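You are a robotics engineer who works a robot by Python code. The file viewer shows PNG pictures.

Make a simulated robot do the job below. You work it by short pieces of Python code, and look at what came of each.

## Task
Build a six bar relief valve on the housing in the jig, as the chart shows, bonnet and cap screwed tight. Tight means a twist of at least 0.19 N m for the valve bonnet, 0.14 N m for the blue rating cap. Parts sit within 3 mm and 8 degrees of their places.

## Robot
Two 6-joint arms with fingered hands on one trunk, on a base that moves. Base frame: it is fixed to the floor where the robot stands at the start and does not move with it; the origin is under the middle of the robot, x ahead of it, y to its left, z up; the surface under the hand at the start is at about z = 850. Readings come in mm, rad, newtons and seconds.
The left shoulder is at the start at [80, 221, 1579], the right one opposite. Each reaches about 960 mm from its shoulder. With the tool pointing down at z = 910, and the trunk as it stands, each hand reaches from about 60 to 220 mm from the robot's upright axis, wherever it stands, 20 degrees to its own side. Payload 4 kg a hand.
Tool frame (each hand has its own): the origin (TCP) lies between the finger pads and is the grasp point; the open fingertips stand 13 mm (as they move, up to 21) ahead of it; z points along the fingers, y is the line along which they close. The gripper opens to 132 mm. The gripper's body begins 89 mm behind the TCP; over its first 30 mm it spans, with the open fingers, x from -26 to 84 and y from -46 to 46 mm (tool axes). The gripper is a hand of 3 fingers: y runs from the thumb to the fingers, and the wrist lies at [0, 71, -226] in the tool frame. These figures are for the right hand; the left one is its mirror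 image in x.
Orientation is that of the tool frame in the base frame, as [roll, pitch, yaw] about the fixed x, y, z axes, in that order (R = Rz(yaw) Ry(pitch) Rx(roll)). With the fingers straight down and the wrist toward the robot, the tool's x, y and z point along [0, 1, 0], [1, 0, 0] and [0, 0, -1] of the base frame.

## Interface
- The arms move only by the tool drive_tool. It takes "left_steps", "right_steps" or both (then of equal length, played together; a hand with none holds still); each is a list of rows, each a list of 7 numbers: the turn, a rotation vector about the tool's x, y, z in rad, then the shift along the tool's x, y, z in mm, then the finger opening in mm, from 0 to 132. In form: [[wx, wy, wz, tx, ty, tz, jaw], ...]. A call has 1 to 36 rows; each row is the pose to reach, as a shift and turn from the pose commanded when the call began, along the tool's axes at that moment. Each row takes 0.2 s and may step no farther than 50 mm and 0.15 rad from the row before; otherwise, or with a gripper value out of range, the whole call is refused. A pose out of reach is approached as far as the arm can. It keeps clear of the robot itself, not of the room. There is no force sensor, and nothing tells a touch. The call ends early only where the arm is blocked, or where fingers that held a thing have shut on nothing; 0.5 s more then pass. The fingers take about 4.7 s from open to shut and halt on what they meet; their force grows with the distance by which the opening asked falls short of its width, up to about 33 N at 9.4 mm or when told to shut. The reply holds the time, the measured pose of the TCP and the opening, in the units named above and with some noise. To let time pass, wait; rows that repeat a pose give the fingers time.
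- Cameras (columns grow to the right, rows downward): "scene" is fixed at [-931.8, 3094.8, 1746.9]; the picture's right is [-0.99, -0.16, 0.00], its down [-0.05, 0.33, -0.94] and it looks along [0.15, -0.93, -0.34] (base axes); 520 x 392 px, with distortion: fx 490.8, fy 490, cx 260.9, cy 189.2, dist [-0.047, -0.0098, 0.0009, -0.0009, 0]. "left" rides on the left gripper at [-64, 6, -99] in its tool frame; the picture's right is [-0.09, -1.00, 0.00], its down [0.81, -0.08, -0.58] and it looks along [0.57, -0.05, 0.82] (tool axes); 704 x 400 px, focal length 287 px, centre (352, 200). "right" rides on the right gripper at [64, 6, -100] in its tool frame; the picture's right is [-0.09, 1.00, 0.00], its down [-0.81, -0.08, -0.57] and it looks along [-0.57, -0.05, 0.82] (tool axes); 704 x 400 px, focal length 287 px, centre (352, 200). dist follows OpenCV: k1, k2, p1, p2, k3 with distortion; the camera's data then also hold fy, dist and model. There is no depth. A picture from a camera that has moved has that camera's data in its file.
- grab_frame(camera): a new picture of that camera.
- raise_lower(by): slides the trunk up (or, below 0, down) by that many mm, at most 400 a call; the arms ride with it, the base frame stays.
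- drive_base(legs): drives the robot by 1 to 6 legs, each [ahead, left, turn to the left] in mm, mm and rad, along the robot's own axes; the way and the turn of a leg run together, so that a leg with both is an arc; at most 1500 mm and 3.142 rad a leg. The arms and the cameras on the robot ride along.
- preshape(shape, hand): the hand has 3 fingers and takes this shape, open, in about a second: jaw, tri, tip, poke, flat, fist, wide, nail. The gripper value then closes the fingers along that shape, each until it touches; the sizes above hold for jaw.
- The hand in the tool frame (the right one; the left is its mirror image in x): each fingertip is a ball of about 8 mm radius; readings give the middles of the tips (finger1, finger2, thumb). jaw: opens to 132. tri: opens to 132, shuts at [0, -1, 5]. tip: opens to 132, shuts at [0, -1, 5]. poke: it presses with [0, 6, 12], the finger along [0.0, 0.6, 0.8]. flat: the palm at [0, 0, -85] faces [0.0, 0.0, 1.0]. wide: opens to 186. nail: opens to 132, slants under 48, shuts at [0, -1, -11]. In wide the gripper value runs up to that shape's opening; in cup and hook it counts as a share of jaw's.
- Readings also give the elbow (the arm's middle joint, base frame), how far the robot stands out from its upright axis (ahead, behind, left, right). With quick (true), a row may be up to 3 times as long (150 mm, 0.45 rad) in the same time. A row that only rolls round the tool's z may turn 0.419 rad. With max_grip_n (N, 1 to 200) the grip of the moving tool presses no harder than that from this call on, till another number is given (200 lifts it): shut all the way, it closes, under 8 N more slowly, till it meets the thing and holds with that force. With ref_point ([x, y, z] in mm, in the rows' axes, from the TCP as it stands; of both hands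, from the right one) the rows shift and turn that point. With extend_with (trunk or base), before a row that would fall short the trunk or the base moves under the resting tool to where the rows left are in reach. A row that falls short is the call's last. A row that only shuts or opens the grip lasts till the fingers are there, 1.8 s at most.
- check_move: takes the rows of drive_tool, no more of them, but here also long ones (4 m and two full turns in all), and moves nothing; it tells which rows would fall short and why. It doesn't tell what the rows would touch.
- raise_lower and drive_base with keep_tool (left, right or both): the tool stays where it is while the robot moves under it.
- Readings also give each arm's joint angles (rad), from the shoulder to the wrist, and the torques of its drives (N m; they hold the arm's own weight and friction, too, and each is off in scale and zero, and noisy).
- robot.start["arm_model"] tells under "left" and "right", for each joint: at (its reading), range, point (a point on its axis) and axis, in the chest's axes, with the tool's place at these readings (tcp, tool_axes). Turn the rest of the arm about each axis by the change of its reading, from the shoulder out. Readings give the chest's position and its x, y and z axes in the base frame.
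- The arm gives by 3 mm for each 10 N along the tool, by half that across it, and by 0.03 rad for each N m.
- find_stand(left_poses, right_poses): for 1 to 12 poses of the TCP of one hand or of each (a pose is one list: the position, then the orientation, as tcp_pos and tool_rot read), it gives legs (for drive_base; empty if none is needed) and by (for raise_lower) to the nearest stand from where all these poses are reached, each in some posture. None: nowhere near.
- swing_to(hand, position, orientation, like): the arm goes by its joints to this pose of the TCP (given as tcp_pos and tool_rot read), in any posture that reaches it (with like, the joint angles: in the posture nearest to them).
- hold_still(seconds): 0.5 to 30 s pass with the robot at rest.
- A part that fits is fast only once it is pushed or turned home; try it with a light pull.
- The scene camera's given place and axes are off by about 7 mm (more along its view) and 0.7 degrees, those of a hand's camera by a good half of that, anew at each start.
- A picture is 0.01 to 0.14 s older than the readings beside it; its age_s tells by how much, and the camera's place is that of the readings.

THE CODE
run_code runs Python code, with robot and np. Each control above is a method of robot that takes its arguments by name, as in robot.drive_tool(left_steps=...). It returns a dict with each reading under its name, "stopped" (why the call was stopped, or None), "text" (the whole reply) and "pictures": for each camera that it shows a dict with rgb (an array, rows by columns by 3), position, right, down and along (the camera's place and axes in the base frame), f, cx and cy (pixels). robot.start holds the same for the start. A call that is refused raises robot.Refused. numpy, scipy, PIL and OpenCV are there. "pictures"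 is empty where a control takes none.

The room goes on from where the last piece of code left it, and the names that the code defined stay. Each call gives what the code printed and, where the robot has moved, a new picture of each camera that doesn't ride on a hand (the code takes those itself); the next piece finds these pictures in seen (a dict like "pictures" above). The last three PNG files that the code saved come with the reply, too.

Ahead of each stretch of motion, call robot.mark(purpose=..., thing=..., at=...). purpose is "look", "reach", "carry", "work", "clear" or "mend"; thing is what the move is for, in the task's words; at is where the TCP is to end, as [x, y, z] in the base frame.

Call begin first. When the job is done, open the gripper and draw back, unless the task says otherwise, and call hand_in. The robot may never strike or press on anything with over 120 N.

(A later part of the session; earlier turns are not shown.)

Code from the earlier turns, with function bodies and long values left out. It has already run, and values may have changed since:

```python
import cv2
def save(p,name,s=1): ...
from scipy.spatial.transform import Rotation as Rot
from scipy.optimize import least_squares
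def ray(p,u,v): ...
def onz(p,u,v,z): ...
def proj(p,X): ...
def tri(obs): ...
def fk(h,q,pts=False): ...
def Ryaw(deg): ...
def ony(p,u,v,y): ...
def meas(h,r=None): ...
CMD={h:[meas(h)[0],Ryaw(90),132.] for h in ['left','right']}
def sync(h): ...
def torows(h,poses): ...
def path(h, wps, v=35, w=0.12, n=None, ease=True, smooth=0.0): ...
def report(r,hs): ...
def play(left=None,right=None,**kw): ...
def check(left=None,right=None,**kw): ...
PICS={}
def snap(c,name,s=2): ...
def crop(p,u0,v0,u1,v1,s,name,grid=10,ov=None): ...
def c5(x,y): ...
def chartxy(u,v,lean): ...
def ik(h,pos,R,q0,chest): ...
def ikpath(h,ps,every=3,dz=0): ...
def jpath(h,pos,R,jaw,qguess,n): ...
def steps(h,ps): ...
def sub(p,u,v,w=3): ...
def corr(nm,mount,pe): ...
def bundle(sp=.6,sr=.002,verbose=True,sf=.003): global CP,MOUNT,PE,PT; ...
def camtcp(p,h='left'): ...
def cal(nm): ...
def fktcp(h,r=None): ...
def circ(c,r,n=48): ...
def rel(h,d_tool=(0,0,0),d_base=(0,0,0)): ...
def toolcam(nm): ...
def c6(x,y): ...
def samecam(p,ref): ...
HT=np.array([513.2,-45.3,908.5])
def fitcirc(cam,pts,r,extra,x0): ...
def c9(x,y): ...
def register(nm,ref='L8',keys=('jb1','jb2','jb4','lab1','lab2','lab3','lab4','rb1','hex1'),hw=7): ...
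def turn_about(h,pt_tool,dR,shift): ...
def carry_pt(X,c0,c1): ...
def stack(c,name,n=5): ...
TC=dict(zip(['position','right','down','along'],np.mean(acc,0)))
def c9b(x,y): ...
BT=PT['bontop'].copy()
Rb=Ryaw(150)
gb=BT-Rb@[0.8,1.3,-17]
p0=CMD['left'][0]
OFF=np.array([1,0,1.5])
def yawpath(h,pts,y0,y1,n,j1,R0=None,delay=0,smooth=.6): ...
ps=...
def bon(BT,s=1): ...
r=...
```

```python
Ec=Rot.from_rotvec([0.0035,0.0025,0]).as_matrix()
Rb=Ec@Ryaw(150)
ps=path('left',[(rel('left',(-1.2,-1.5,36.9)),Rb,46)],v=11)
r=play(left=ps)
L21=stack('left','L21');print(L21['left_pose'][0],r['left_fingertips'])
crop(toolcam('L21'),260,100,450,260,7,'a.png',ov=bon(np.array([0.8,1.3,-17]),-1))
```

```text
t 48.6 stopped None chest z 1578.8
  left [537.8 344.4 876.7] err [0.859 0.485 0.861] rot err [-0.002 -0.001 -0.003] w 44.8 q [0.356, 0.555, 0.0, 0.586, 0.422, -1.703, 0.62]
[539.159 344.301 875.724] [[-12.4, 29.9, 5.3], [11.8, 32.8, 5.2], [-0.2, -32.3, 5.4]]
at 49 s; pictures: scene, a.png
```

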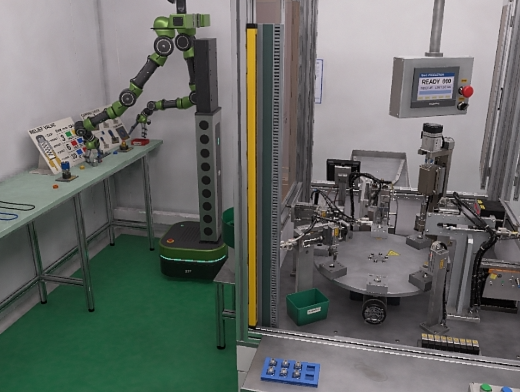

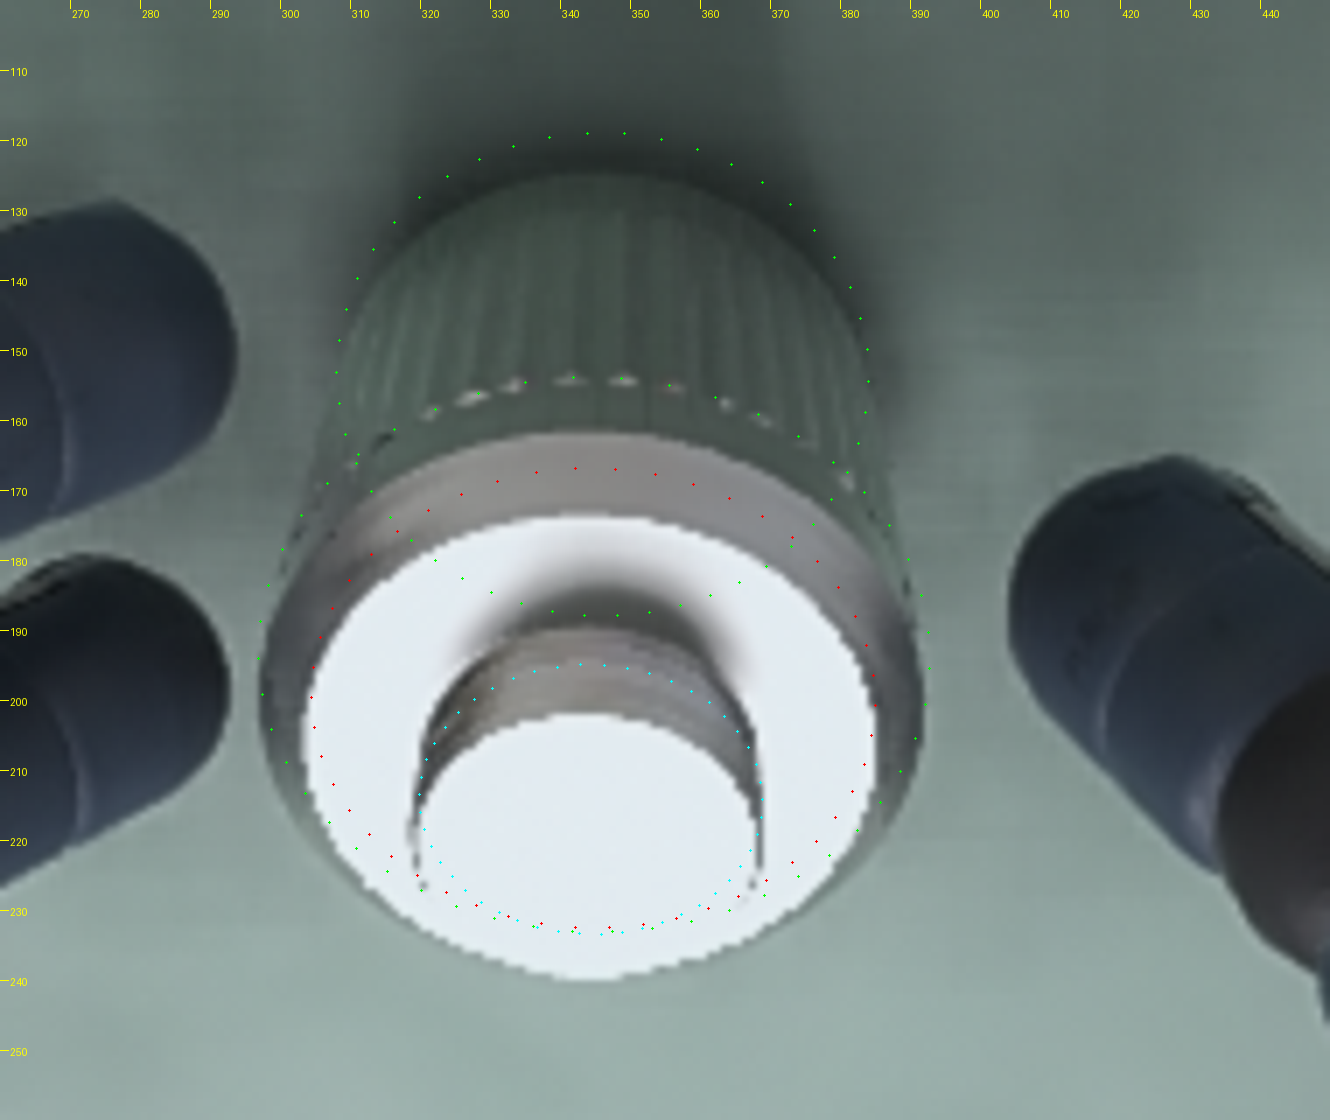

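```python
c=toolcam('L21')
for z in [-9.3,-10.3,-11.3,-12.3]:
    P4=np.array([onz(c,260+x/7,100+y/7,z) for x,y in [(585,514),(590,981),(303,735),(876,735)]]);print(z,(P4[0,0]+P4[1,0])/2,(P4[2,1]+P4[3,1])/2,P4[1,0]-P4[0,0],P4[2,1]-P4[3,1])
p0=rel('left',(1.5,0.1,-0.8))
r=play(left=[(p0,Rb,42),(p0,Rb,0)],max_grip_n=15)
L22=stack('left','L22');print(L22['left_pose'][0],r['left_fingertips'])
crop(toolcam('L22'),260,100,450,260,7,'a.png',ov=bon(np.array([0.8,1.3,-18.5]),-1))
```

```text
-9.3 4.189123665016027 1.4379795431350963 31.525242225471857 30.695740953605558
-10.3 3.431718053866259 1.4712200206074844 31.162966738660437 30.342997763958632
-11.3 2.674312442716495 1.5044604980798706 30.80069125184901 29.99025457431171
-12.3 1.9169068315667275 1.5377009755522586 30.43841576503759 29.637511384664784
t 50.1 stopped None chest z 1578.8
  left [538.4 344.6 876.9] err [ 2.706 -0.149  0.255] rot err [-0.002 -0.001 -0.003] w 30.3 q [0.358, 0.543, 0.0, 0.613, 0.422, -1.716, 0.625]
[538.259 343.601 876.724] [[-11.7, 22.3, 5.0], [11.9, 22.7, 4.9], [0.2, -22.2, 3.3]]
at 50 s; pictures: scene, a.png
```

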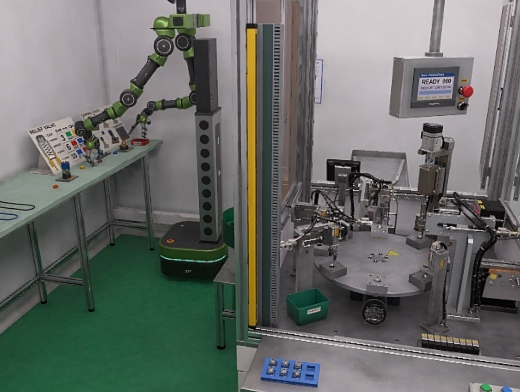

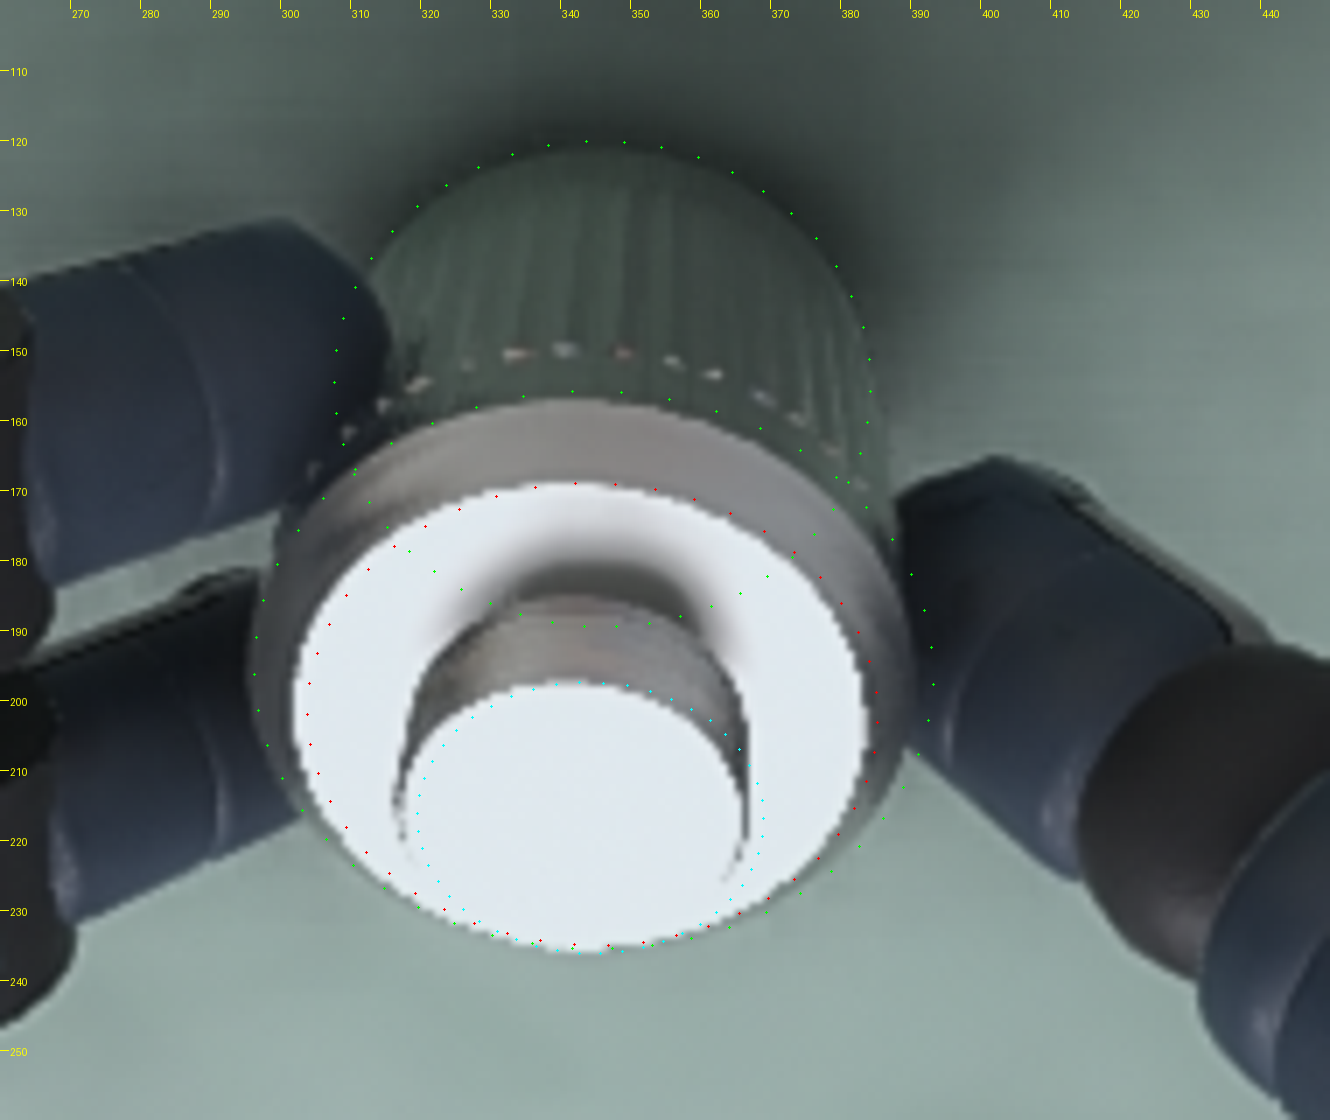

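```python
bb=np.array([0.9,1.2,27.5])
tl=np.radians([-1.2,0,0])
Rq=Ryaw(215)@Rot.from_rotvec(tl).as_matrix()
tgt=HT+[0,0,32]-Rq@bb-[0.8,0,1]
p0=CMD['left'][0]
ps=yawpath('left',[p0+[0,0,22],p0+[-3,-60,50],tgt+[4,70,2],tgt],150,215,16,0,R0=tl,delay=1)
ps=[(p0+[0,0,5],Rb,0)]+ps+[ps[-1]]
steps('left',ps);ikpath('left',ps,2)
r=check(left=ps)
if 'every row is in reach' in r['text']:
    robot.mark(purpose='carry',thing='valve bonnet',at=[513,-46,929])
    r=play(left=ps);print(r['left_fingertips'])
    L23=stack('left','L23');R23=stack('right','R23');save(L23,'l.png',2)
    crop(toolcam('L23'),260,100,450,260,6,'a.png',ov=bon(np.array([0.8,1.3,-18.5]),-1))
    cR=samecam(R23,CP['R2']);crop(cR,310,200,430,320,8,'b.png',ov=[(circ(HT+[0,0,23],9.1),'cyan'),(circ(HT-[0,0,10.5],14.2),'cyan')]+bon(HT+[0,0,78]))
```

```text
max step 28.21455287483532 0.08104225126733283 18
0 [536. 345. 882.] [ 0.36  0.52  0.66  0.42 -1.75  0.64] 0.0
2 [535. 326. 907.] [ 0.33  0.43  0.9   0.47 -1.85  0.77] 0.0
4 [532. 274. 928.] [ 0.25  0.31  1.14  0.59 -1.83  1.05] 0.0
6 [529. 219. 937.] [ 0.14  0.23  1.28  0.66 -1.72  1.3 ] 0.0
8 [526. 163. 946.] [ 0.02  0.17  1.39  0.69 -1.58  1.55] 0.0
10 [523. 108. 955.] [-0.11  0.14  1.46  0.67 -1.42  1.8 ] 0.0
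12 [520.  52. 964.] [-0.25  0.13  1.5   0.59 -1.27  2.07] 0.0
14 [517.  -4. 968.] [-0.39  0.15  1.49  0.46 -1.13  2.36] 0.0
16 [514. -46. 967.] [-0.5   0.18  1.44  0.34 -1.03  2.59] 0.0
17 [514. -46. 967.] [-0.5   0.18  1.44  0.34 -1.03  2.59] 0.0
every row is in reach
left fingertips at the last pose, as now bent (base frame): [[512.0, -21.0, 964.0], [493.0, -35.0, 964.0], [528.0, -64.0, 965.0]]
t 54.5 stopped None chest z 1577.6
  left [516.3 -46.1 967.6] err [2.144 0.138 0.631] rot err [ 0.001  0.    -0.004] w 30.3 q [-0.49, 0.185, 0.0, 1.431, 0.342, -1.021, 2.576]
[[-11.7, 22.3, 5.0], [11.9, 22.7, 4.9], [0.2, -22.2, 3.3]]
at 55 s; pictures: scene, l.png, a.png, b.png
```

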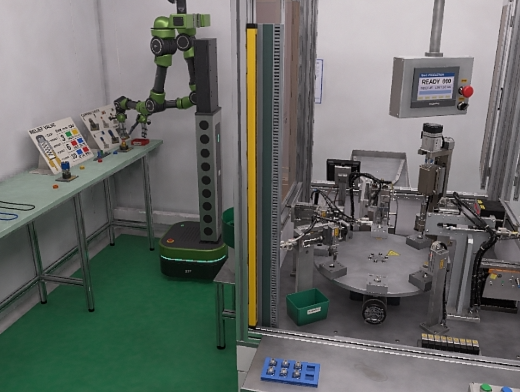

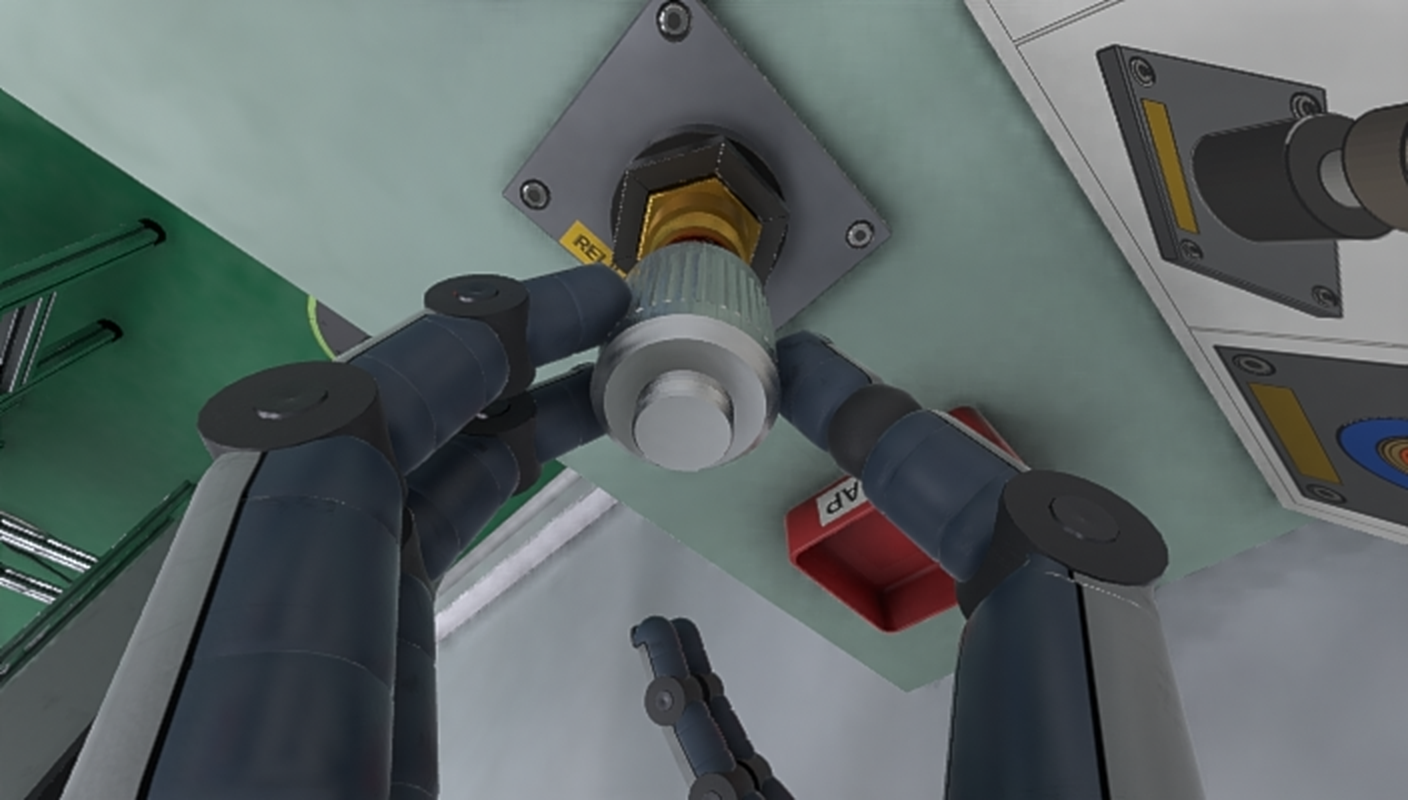

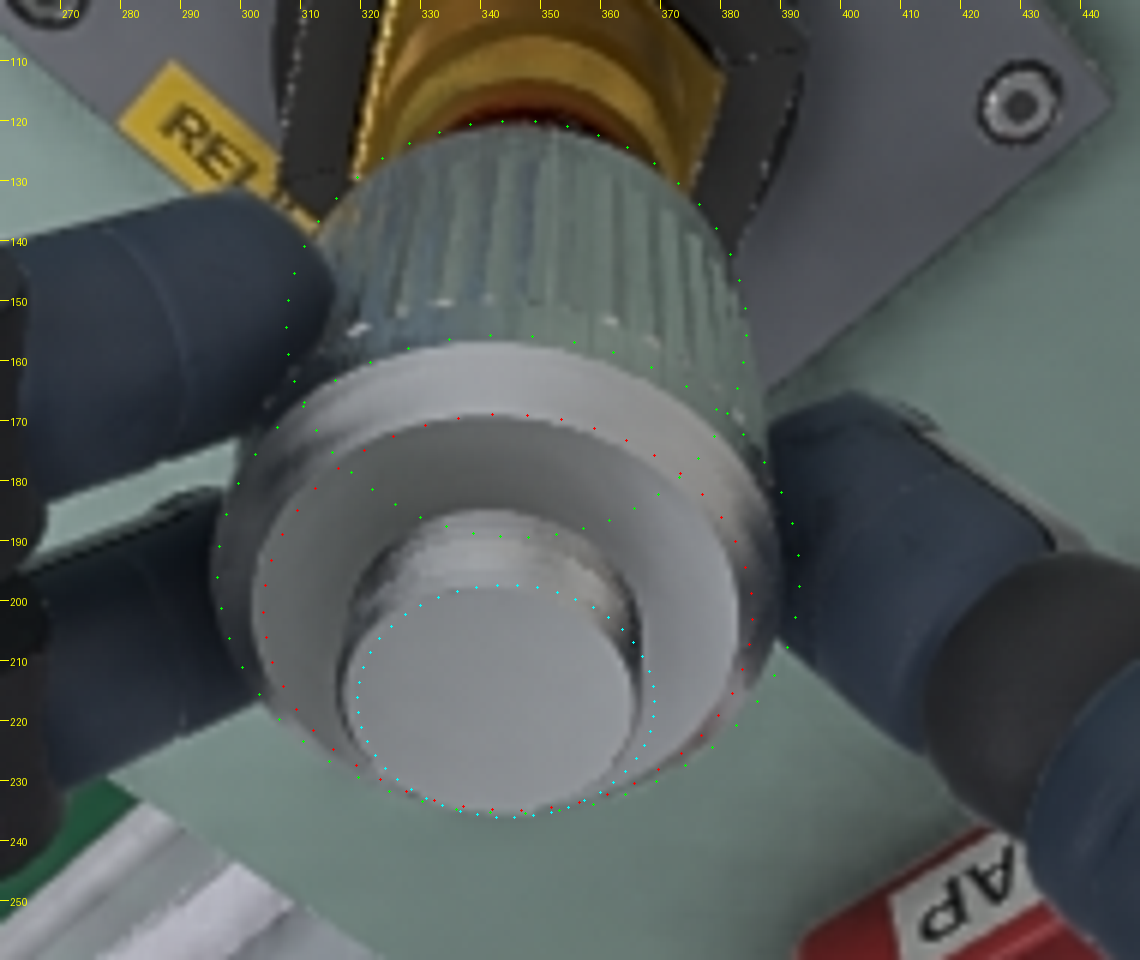

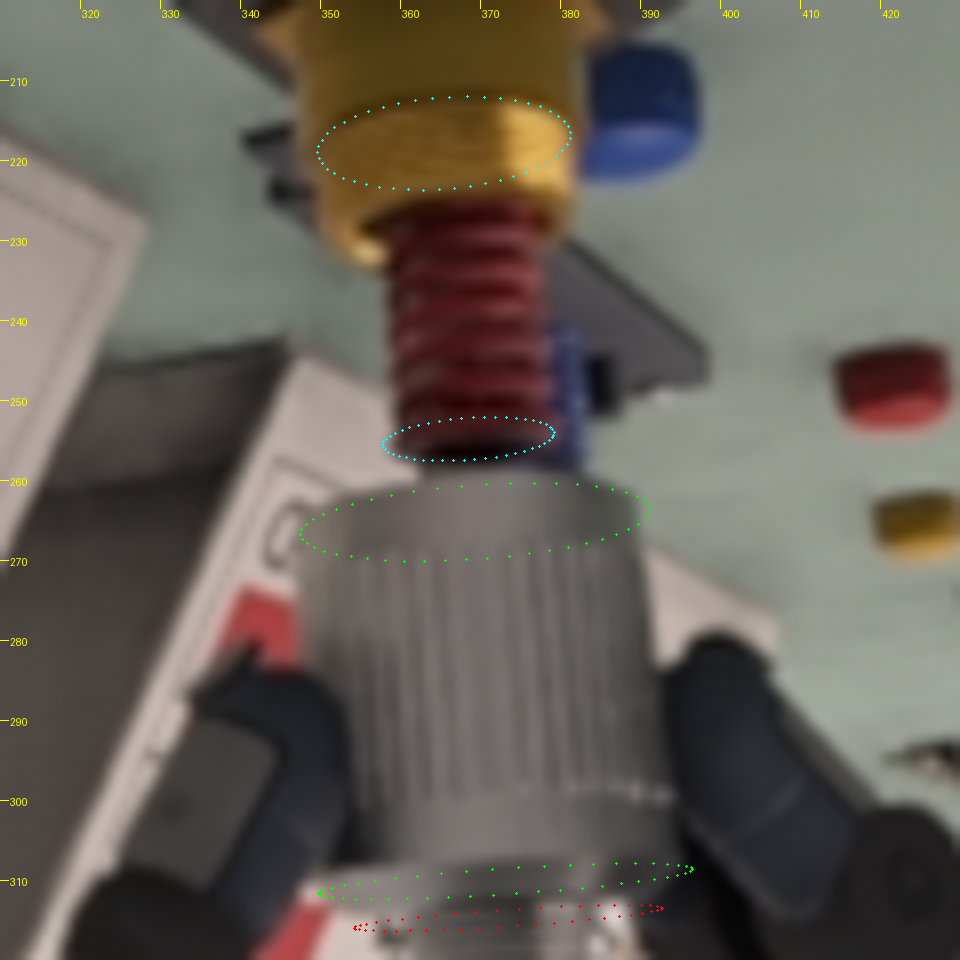

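```python
def register(nm,ref='L8',keys=('jb1','jb2','jb3','jb4','lab1','lab2','lab3','lab4','rb1'),hw=6):
    c0=cal(nm);cr=CP[ref];g1=cv2.cvtColor(PICS[nm]['rgb'],cv2.COLOR_RGB2GRAY).astype(np.float32);g0=cv2.cvtColor(cr['rgb'],cv2.COLOR_RGB2GRAY).astype(np.float32)
    def ortho(c,g,X,h,st=.2):
        a=np.arange(-h,h+st/2,st);G=X+np.stack([*np.meshgrid(a,a),np.zeros((len(a),len(a)))],-1)
        uv=(proj(c,G.reshape(-1,3)).reshape(len(a),len(a),2)-.5).astype(np.float32)
        return cv2.remap(g,uv[...,0],uv[...,1],cv2.INTER_CUBIC)
    ob=[]
    for k in keys:
        X=PT[k];t=ortho(cr,g0,PT['jb2'] if k=='jb3' else X,hw);w=ortho(c0,g1,X,hw+6)
        m=cv2.matchTemplate(w,t,cv2.TM_CCOEFF_NORMED);_,mx,_,l=cv2.minMaxLoc(m)
        if mx>(.7 if k[0]=='j' else .9): ob.append((k,X,proj(c0,X+[l[0]*.2-6,l[1]*.2-6,0])[0],round(mx,2)))
    if not ob: print('no marks');return c0
    def f(x):
        c=corr(nm,MOUNT[nm[0]],x)
        return np.r_[np.concatenate([(proj(c,X)[0]-uv)/.3 for k,X,uv,_ in ob]),x/[1.2,1.2,1.0,.002,.002,.002]]
    s=least_squares(f,np.zeros(6),x_scale=[1,1,1,.002,.002,.002],loss='soft_l1',f_scale=2)
    CP[nm]=corr(nm,MOUNT[nm[0]],s.x);print('reg',s.x,[(o[0],o[3]) for o in ob],'rms px',np.sqrt(np.mean(s.fun[:-6]**2))*.3);return CP[nm]
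def tool2w(X,c): return carry_pt(np.array(X,float),TC,c)
c=register('L23')
bt=np.array([0.9,2.2,-18.5])
print(tool2w(bb,c)-HT,tool2w(bt,c)-HT,proj(cR,tool2w(bb,c)),proj(cR,HT+[0,0,32]))
ov=[(circ(HT-[0,0,10.5],14.2),'cyan'),(circ(HT-[0,0,1],10.9),'cyan'),(circ(tool2w(bb,c),18),'lime'),(circ(tool2w(bb+(bt-bb)*35/46,c),18),'lime')]
crop(c,290,70,410,180,9,'a.png',ov=ov);crop(cR,310,200,430,320,8,'b.png',ov=ov)
```

```text
reg [-0.333  0.351  1.72   0.     0.     0.   ] [('jb3', 0.72), ('lab2', 0.99)] rms px 0.1374358364387109
[ 1.277  1.203 31.535] [ 1.119  1.162 77.545] [[368.691 265.511]] [[369.446 265.603]]
at 55 s; pictures: a.png, b.png
```

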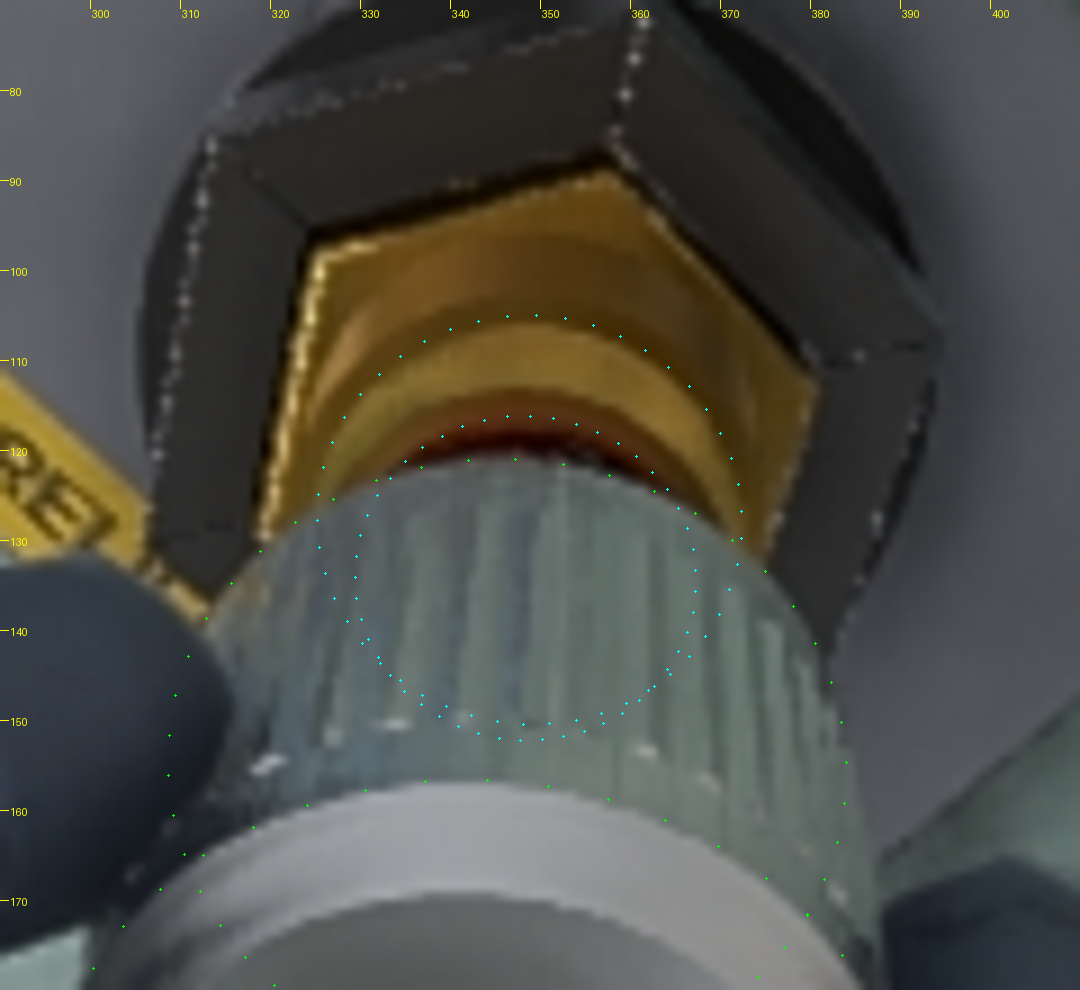

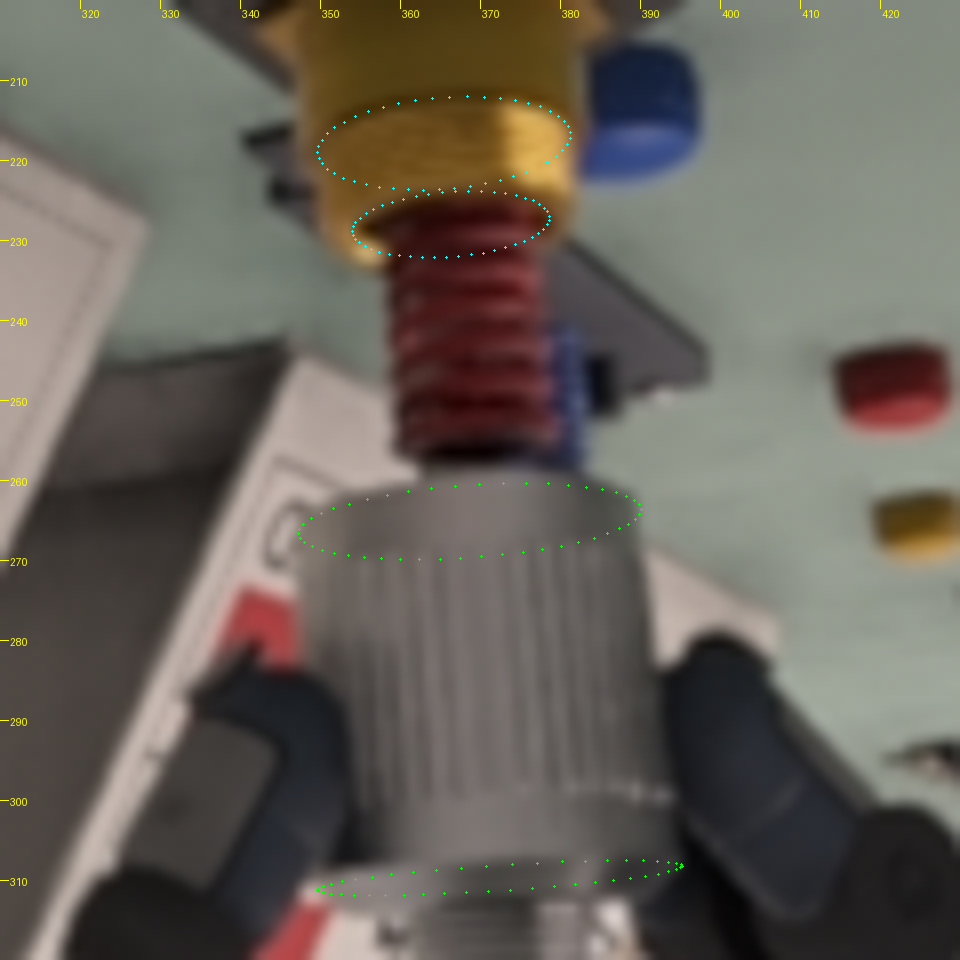

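```python
def ortho(c,g,X,h,st=.2):
    a=np.arange(-h,h+st/2,st);G=X+np.stack([*np.meshgrid(a,a),np.zeros((len(a),len(a)))],-1)
    uv=(proj(c,G.reshape(-1,3)).reshape(len(a),len(a),2)-.5).astype(np.float32)
    return cv2.remap(g,uv[...,0],uv[...,1],cv2.INTER_CUBIC)
def gray(c): return cv2.cvtColor(c['rgb'],cv2.COLOR_RGB2GRAY).astype(np.float32)
t=ortho(CP['L8'],gray(CP['L8']),PT['jb2'],6.4);t=np.minimum(t,np.median(t)*1.15)
a=np.arange(t.shape[0])-(t.shape[0]-1)/2;rr=np.hypot(*np.meshgrid(a,a)).round().astype(int)
TB=np.array([np.median(t[rr==k]) for k in range(rr.max()+1)],np.float32)[rr]
def register(nm,keys=('jb1','jb2','jb3','jb4','lab1','lab2','lab3','lab4','rb1')):
    c0=cal(nm);cr=CP['L8'];g1=gray(c0);g0=gray(cr);ob=[]
    for k in keys:
        X=PT[k];hw=6.4;w=ortho(c0,g1,X,hw+6)
        if k[0]=='j': t=TB;w=np.minimum(w,np.median(w)*1.15)
        else: t=ortho(cr,g0,X,hw)
        m=cv2.matchTemplate(w,t,cv2.TM_CCOEFF_NORMED);_,mx,_,l=cv2.minMaxLoc(m)
        if mx>(.6 if k[0]=='j' else .9): ob.append((k,X,proj(c0,X+[l[0]*.2-6,l[1]*.2-6,0])[0],round(mx,2)))
    if not ob: print('no marks');return c0
    def f(x):
        c=corr(nm,MOUNT[nm[0]],x)
        return np.r_[np.concatenate([(proj(c,X)[0]-uv)/.3 for k,X,uv,_ in ob]),x/[1.2,1.2,1.0,.002,.002,.002]]
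    s=least_squares(f,np.zeros(6),x_scale=[1,1,1,.002,.002,.002],loss='soft_l1',f_scale=2)
    CP[nm]=corr(nm,MOUNT[nm[0]],s.x);print('reg',s.x,[(o[0],o[3]) for o in ob],'rms px',np.sqrt(np.mean(s.fun[:-6]**2))*.3);return CP[nm]
c=register('L23');e=tool2w(bb,c)-HT;print(e)
p0=CMD['left'][0]+[-1.6,-1.3,0]
r=play(left=[(p0+[0,0,-z],Rq,0) for z in (4,11,18,24,28)])
L24=stack('left','L24');R24=stack('right','R24');c=register('L24');cR=samecam(R24,CP['R2'])
def showb(c,cR):
    print('bonnet bottom',tool2w(bb,c)-HT,'top',tool2w(bt,c)-HT)
    ov=[(circ(HT-[0,0,10.5],14.2),'cyan'),(circ(HT-[0,0,10.5],15.9),'cyan'),(circ(tool2w(bb,c),18),'lime'),(circ(tool2w(bb+(bt-bb)*35/46,c),18),'lime'),(circ(tool2w(bt,c),8.4),'red')]
    crop(c,270,80,430,245,6,'a.png',ov=ov);crop(cR,310,185,430,305,8,'b.png',ov=ov)
showb(c,cR)
```

```text
reg [-0.181  0.319  2.287  0.     0.     0.001] [('jb1', 0.85), ('jb3', 0.87), ('lab2', 0.98)] rms px 0.16896328079651182
[ 1.427  1.175 32.103]
t 56.1 stopped None chest z 1577.6
  left [512.9 -49.  939. ] err [ 0.344 -1.462  0.031] rot err [ 0.001  0.    -0.004] w 29.9 q [-0.496, 0.188, 0.0, 1.349, 0.358, -0.946, 2.55]
reg [ 0.402 -1.229  2.102  0.     0.     0.002] [('jb1', 0.84), ('jb3', 0.87), ('lab2', 0.98)] rms px 0.1666436544792532
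bonnet bottom [-1.491 -0.218  5.011] top [-1.529 -0.188 51.022]
at 56 s; pictures: scene, a.png, b.png
```

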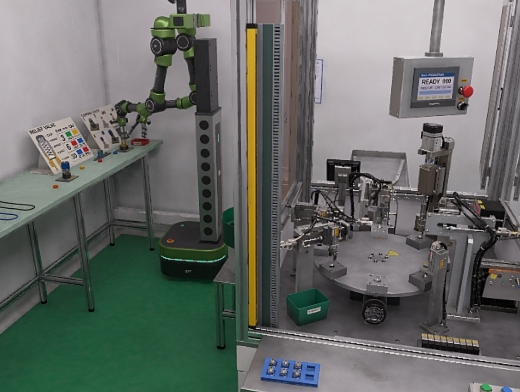

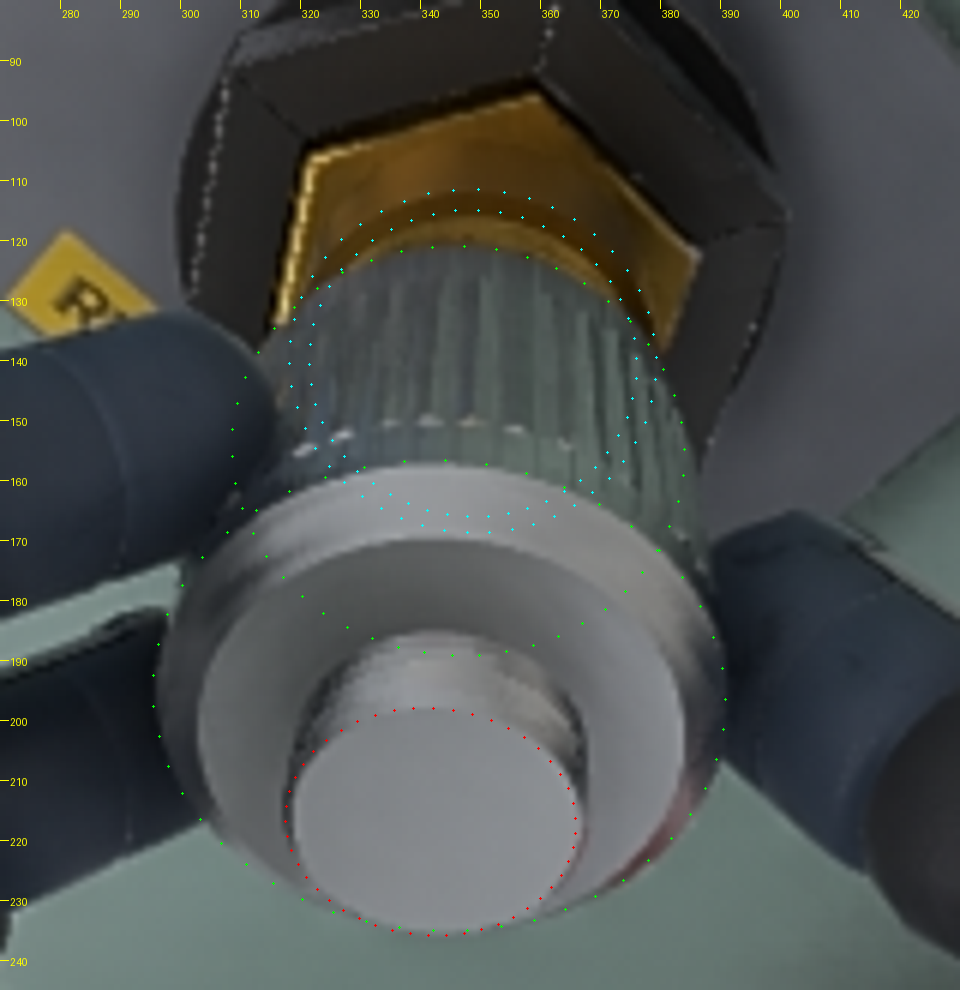

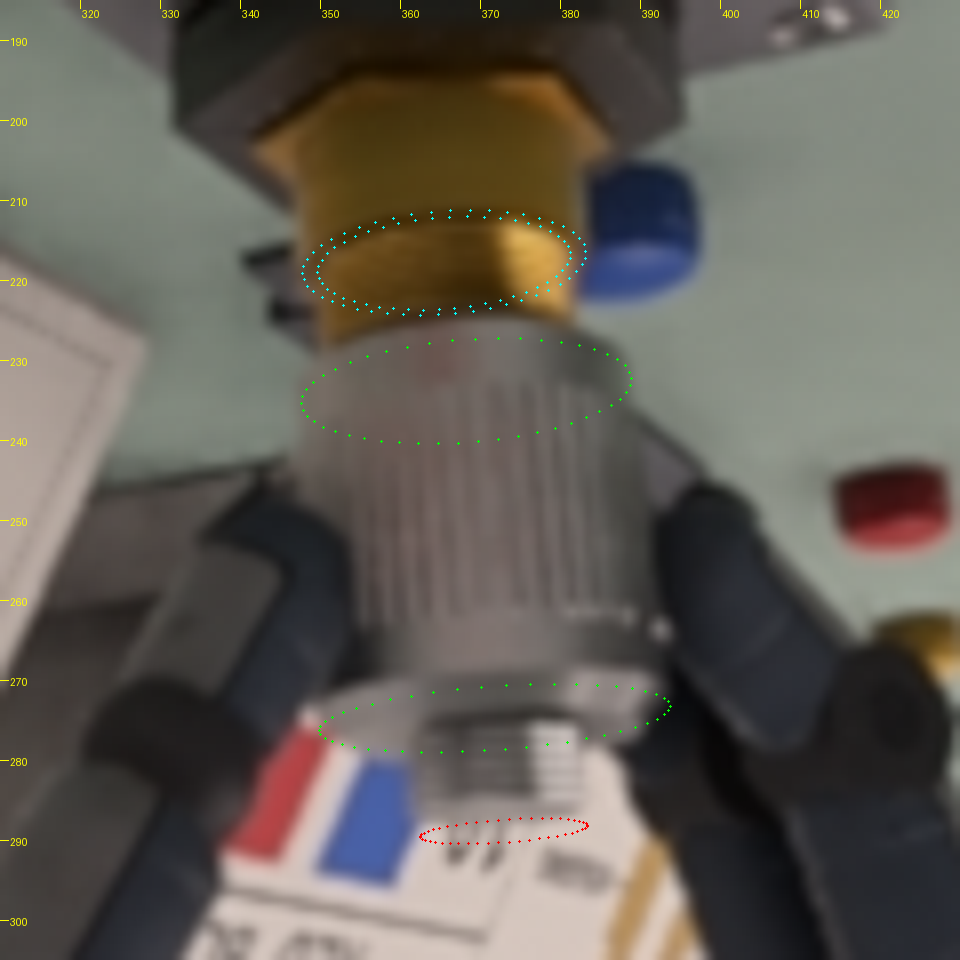

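```python
p0=CMD['left'][0]+[1.6,0.45,0]
r=play(left=[(p0+[0,0,-z],Rq,0) for z in (0.5,2.5,5,8,11)])
print(r['left_joint torques'],r['left_fingertips'])
L25=stack('left','L25');R25=stack('right','R25');c=register('L25');cR=samecam(R25,CP['R2'])
showb(c,cR)
```

```text
t 57.5 stopped None chest z 1577.7
  left [514.6 -47.3 933.8] err [ 0.444 -0.212  5.831] rot err [-0.001 -0.001 -0.004] w 29.9 q [-0.494, 0.195, 0.0, 1.318, 0.367, -0.922, 2.534]
[0.72, 13.98, 0.34, 5.89, 0.37, 0.49, -0.06] [[-12.5, 20.5, 5.0], [11.9, 22.7, 4.9], [0.2, -22.2, 3.3]]
reg [-0.639 -0.561  2.073  0.     0.     0.001] [('jb1', 0.86), ('jb3', 0.84)] rms px 0.09450409485934502
bonnet bottom [ 0.271  0.451 -2.82 ] top [ 0.235  0.484 43.191]
at 57 s; pictures: scene, a.png, b.png
```

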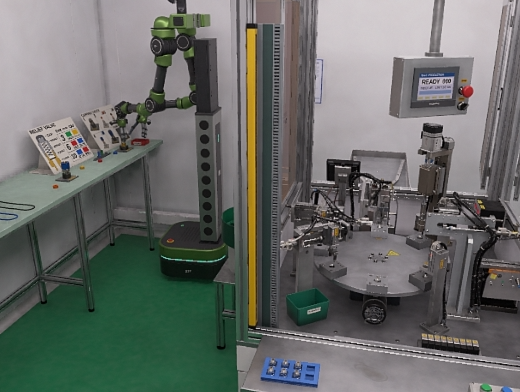

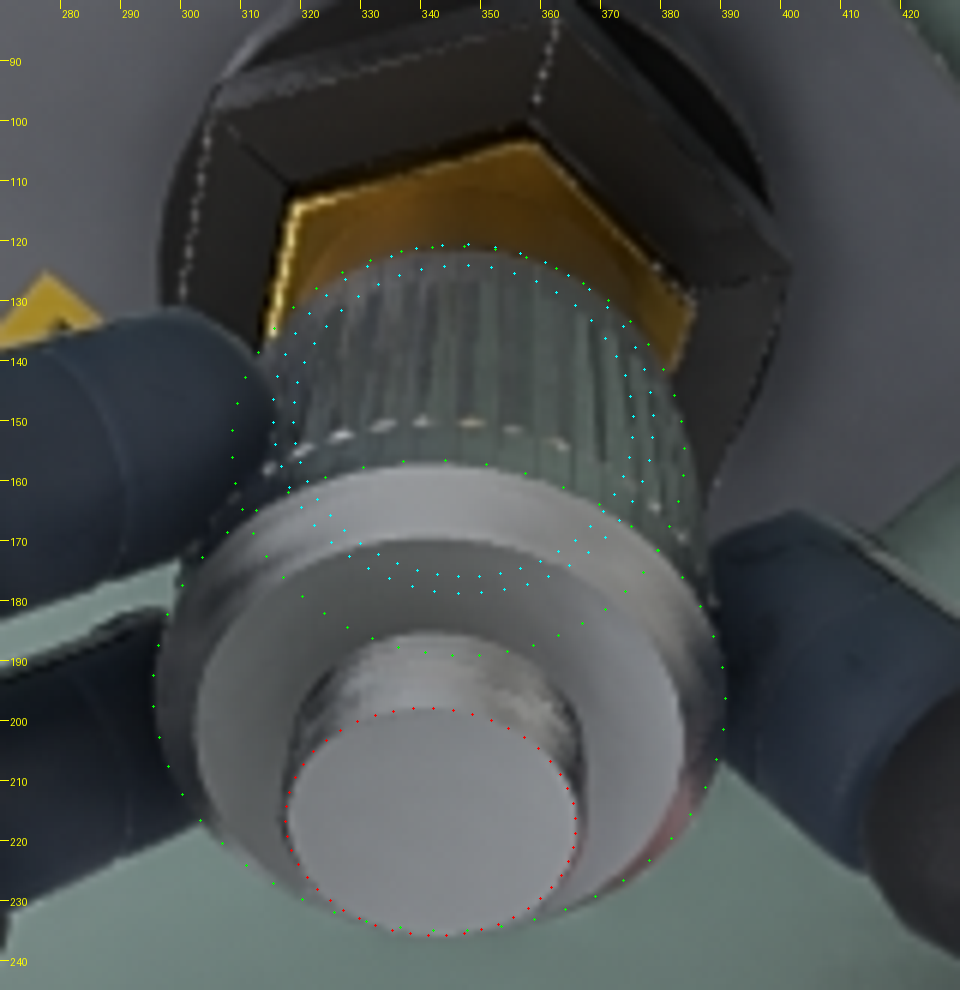

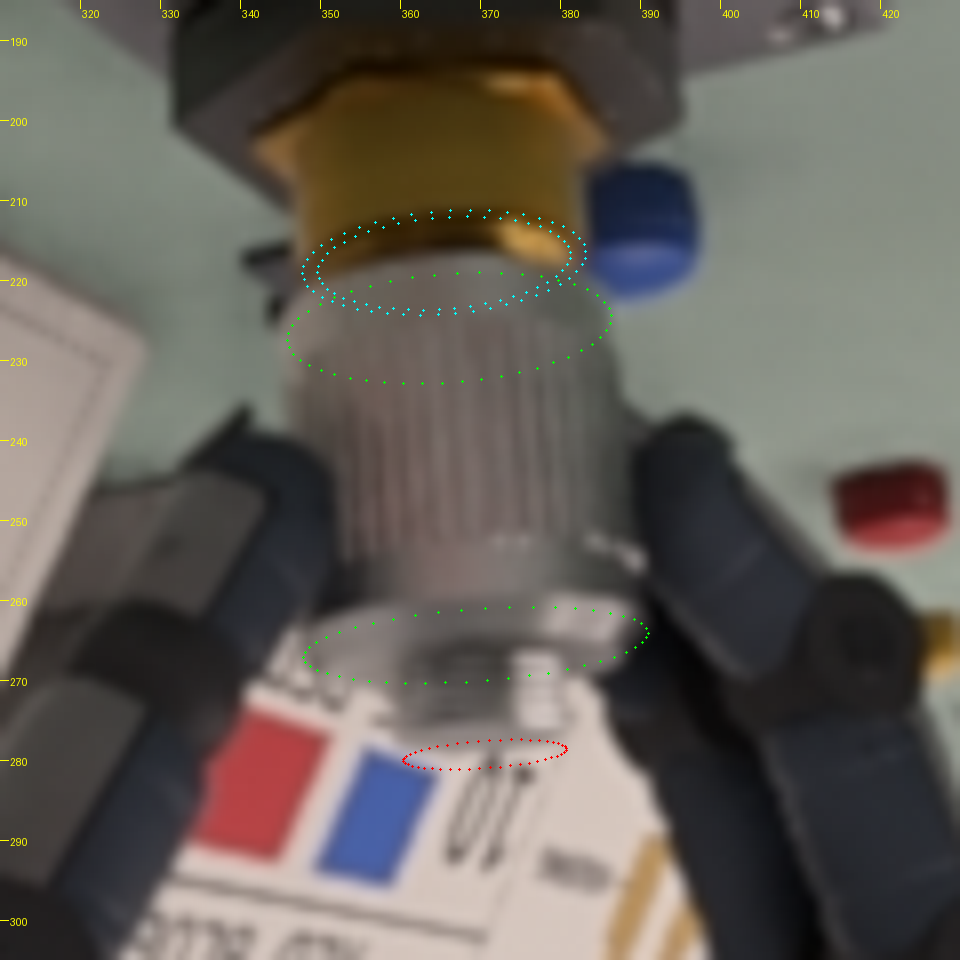

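```python
def screw(h,pt,deg,dz,jaw=0,step=8.3,shift=(0,0)):
    n=int(np.ceil(abs(deg)/step));out=[]
    for k in range(1,n+1):
        p,R=turn_about(h,pt,Rot.from_euler('z',-deg*k/n,degrees=True).as_matrix(),np.array([*shift,dz])*k/n);out.append((p,R,jaw))
    return out
def yaw(h='left'): R=CMD[h][1];return np.degrees(np.arctan2(R[1,0],R[0,0]))
ps=screw('left',bb,315,-1);ikpath('left',ps,4);r=check(left=ps[::2])
robot.mark(purpose='work',thing='valve bonnet',at=[514,-46,928])
r=play(left=screw('left',bb,120,0))
print(r['left_joint torques'],r['left_fingertips'])
L26=stack('left','L26');R26=stack('right','R26');c=register('L26');cR=samecam(R26,CP['R2'])
showb(c,cR)
```

```text
0 [514. -47. 928.] [-0.48  0.21  1.28  0.47 -0.97  2.35] 0.0
4 [513. -48. 928.] [-0.43  0.31  1.15  0.67 -1.28  1.75] 0.0
8 [512. -48. 928.] [-0.43  0.43  0.95  0.65 -1.59  1.25] 0.0
12 [511. -48. 928.] [-0.47  0.57  0.73  0.47 -1.8   0.76] 0.0
16 [510. -47. 928.] [-0.52  0.67  0.56  0.16 -1.88  0.24] 0.0
20 [511. -45. 927.] [-0.59  0.66  0.57 -0.17 -1.88 -0.27] 0.0
24 [511. -45. 927.] [-0.64  0.55  0.76 -0.47 -1.8  -0.78] 0.0
28 [512. -44. 927.] [-0.68  0.42  0.98 -0.65 -1.58 -1.28] 0.0
32 [513. -44. 927.] [-0.67  0.3   1.16 -0.66 -1.26 -1.78] 0.0
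36 [514. -45. 927.] [-0.62  0.21  1.28 -0.44 -0.95 -2.39] 0.0
37 [514. -46. 927.] [-0.6   0.19  1.3  -0.34 -0.89 -2.58] 0.0
left hand would fall short: row 12, 13, 14, 15, 16, 17, 18, 19 (row 12: joint 6 at its end (1 is at the shoulder); short by 0.0 mm and 2.635 rad; another posture of the arm reaches the last pose; with extend_with the robot looks for a place from which the rows are in reach)
left fingertips at the last pose, as now bent (base frame): [[495.0, -33.0, 924.0], [493.0, -57.0, 924.0], [537.0, -46.0, 925.0]]
t 61.0 stopped None chest z 1577.6
  left [512.5 -46.6 931.8] err [1.79  0.601 3.831] rot err [ 0.003 -0.001 -0.   ] w 29.9 q [-0.487, 0.593, 0.0, 0.703, 0.36, -1.869, 0.579]
[-1.05, 20.19, 0.34, 5.24, 0.56, 0.23, -0.29] [[-12.5, 20.5, 5.0], [11.9, 22.7, 4.9], [0.2, -22.2, 3.3]]
reg [ 0.312 -1.406  0.341 -0.    -0.     0.   ] [('jb3', 0.92), ('jb4', 0.88)] rms px 0.03590933641584317
bonnet bottom [ 0.816 -0.591 -3.743] top [ 0.678 -0.725 42.267]
at 61 s; pictures: scene, a.png, b.png
```

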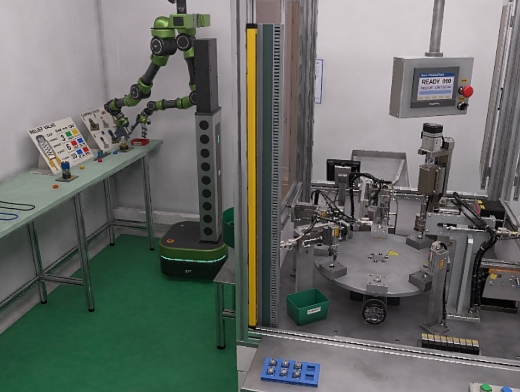

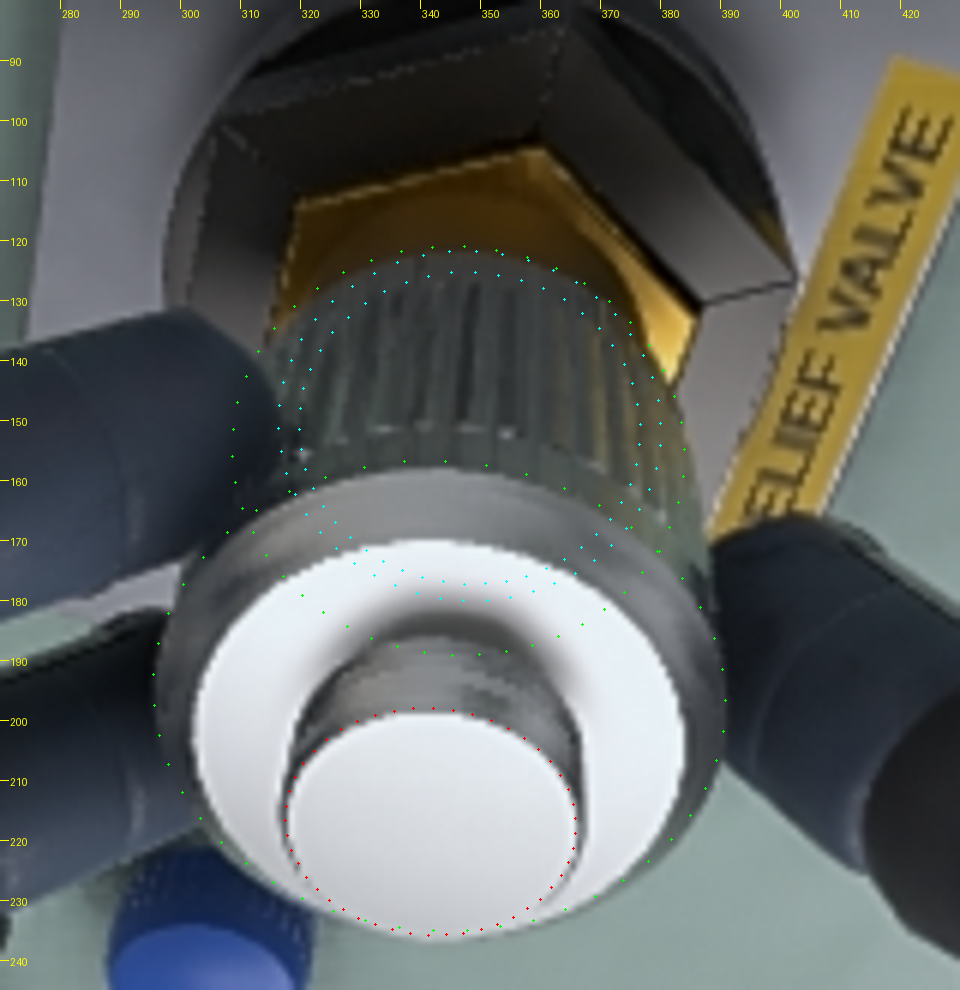

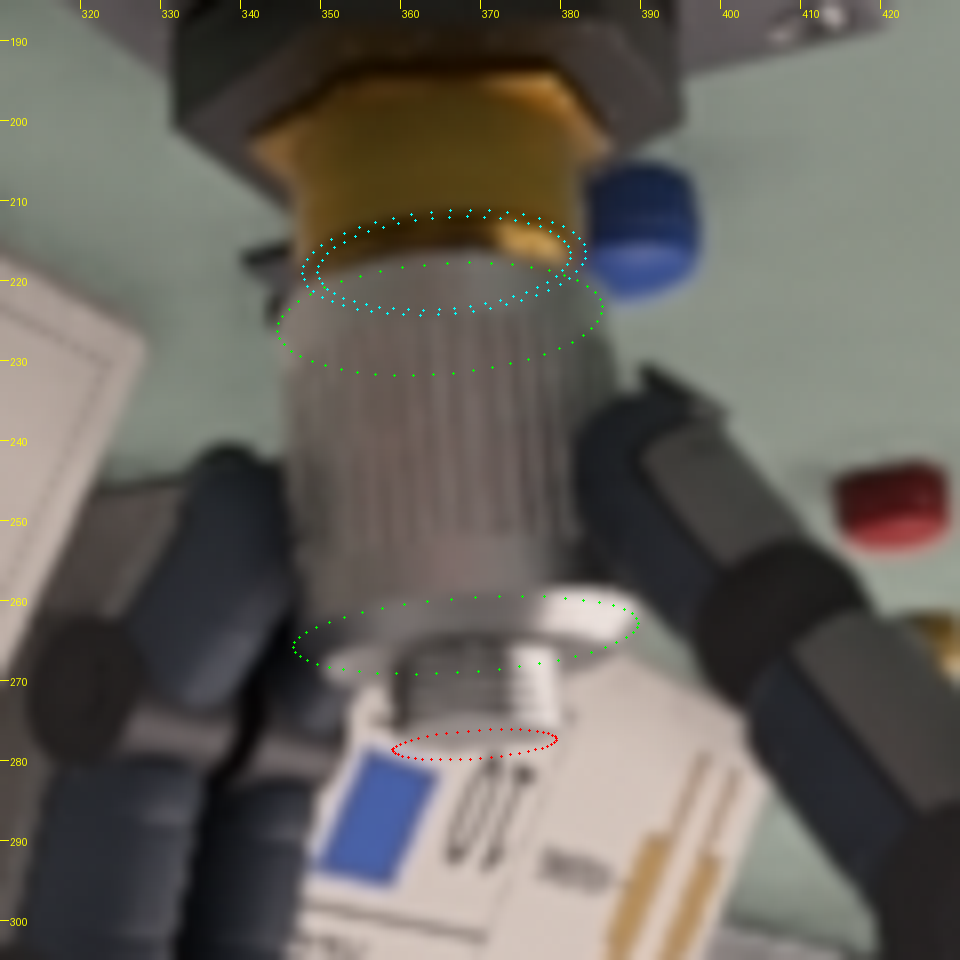

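```python
ps=screw('left',bb,165,0);r=check(left=ps)
if 'every row is in reach' in r['text']:
    r=play(left=ps)
    print(yaw(),r['left_joint torques'],r['left_fingertips'])
    L27=stack('left','L27');R27=stack('right','R27');c=register('L27');cR=samecam(R27,CP['R2'])
    showb(c,cR)
```

```text
every row is in reach
left fingertips at the last pose, as now bent (base frame): [[491.0, -41.0, 925.0], [498.0, -64.0, 925.0], [535.0, -37.0, 926.0]]
t 65.6 stopped None chest z 1578.4
  left [514.1 -44.7 931.2] err [ 0.339 -0.003  3.231] rot err [-0.002 -0.003 -0.   ] w 29.8 q [-0.658, 0.255, 0.0, 1.232, -0.62, -1.157, -1.974]
-69.99999999999997 [-0.31, 14.67, 0.22, 5.25, -0.05, 0.45, 0.11] [[-11.5, 21.1, 4.3], [11.9, 22.7, 4.9], [0.2, -22.2, 3.3]]
reg [-1.006  0.308  0.95   0.     0.    -0.   ] [('jb2', 0.84), ('lab1', 0.93), ('lab2', 0.98)] rms px 0.09436876798410446
bonnet bottom [-0.779  0.311 -4.911] top [-0.865  0.272 41.1  ]
at 66 s; pictures: scene, a.png, b.png
```

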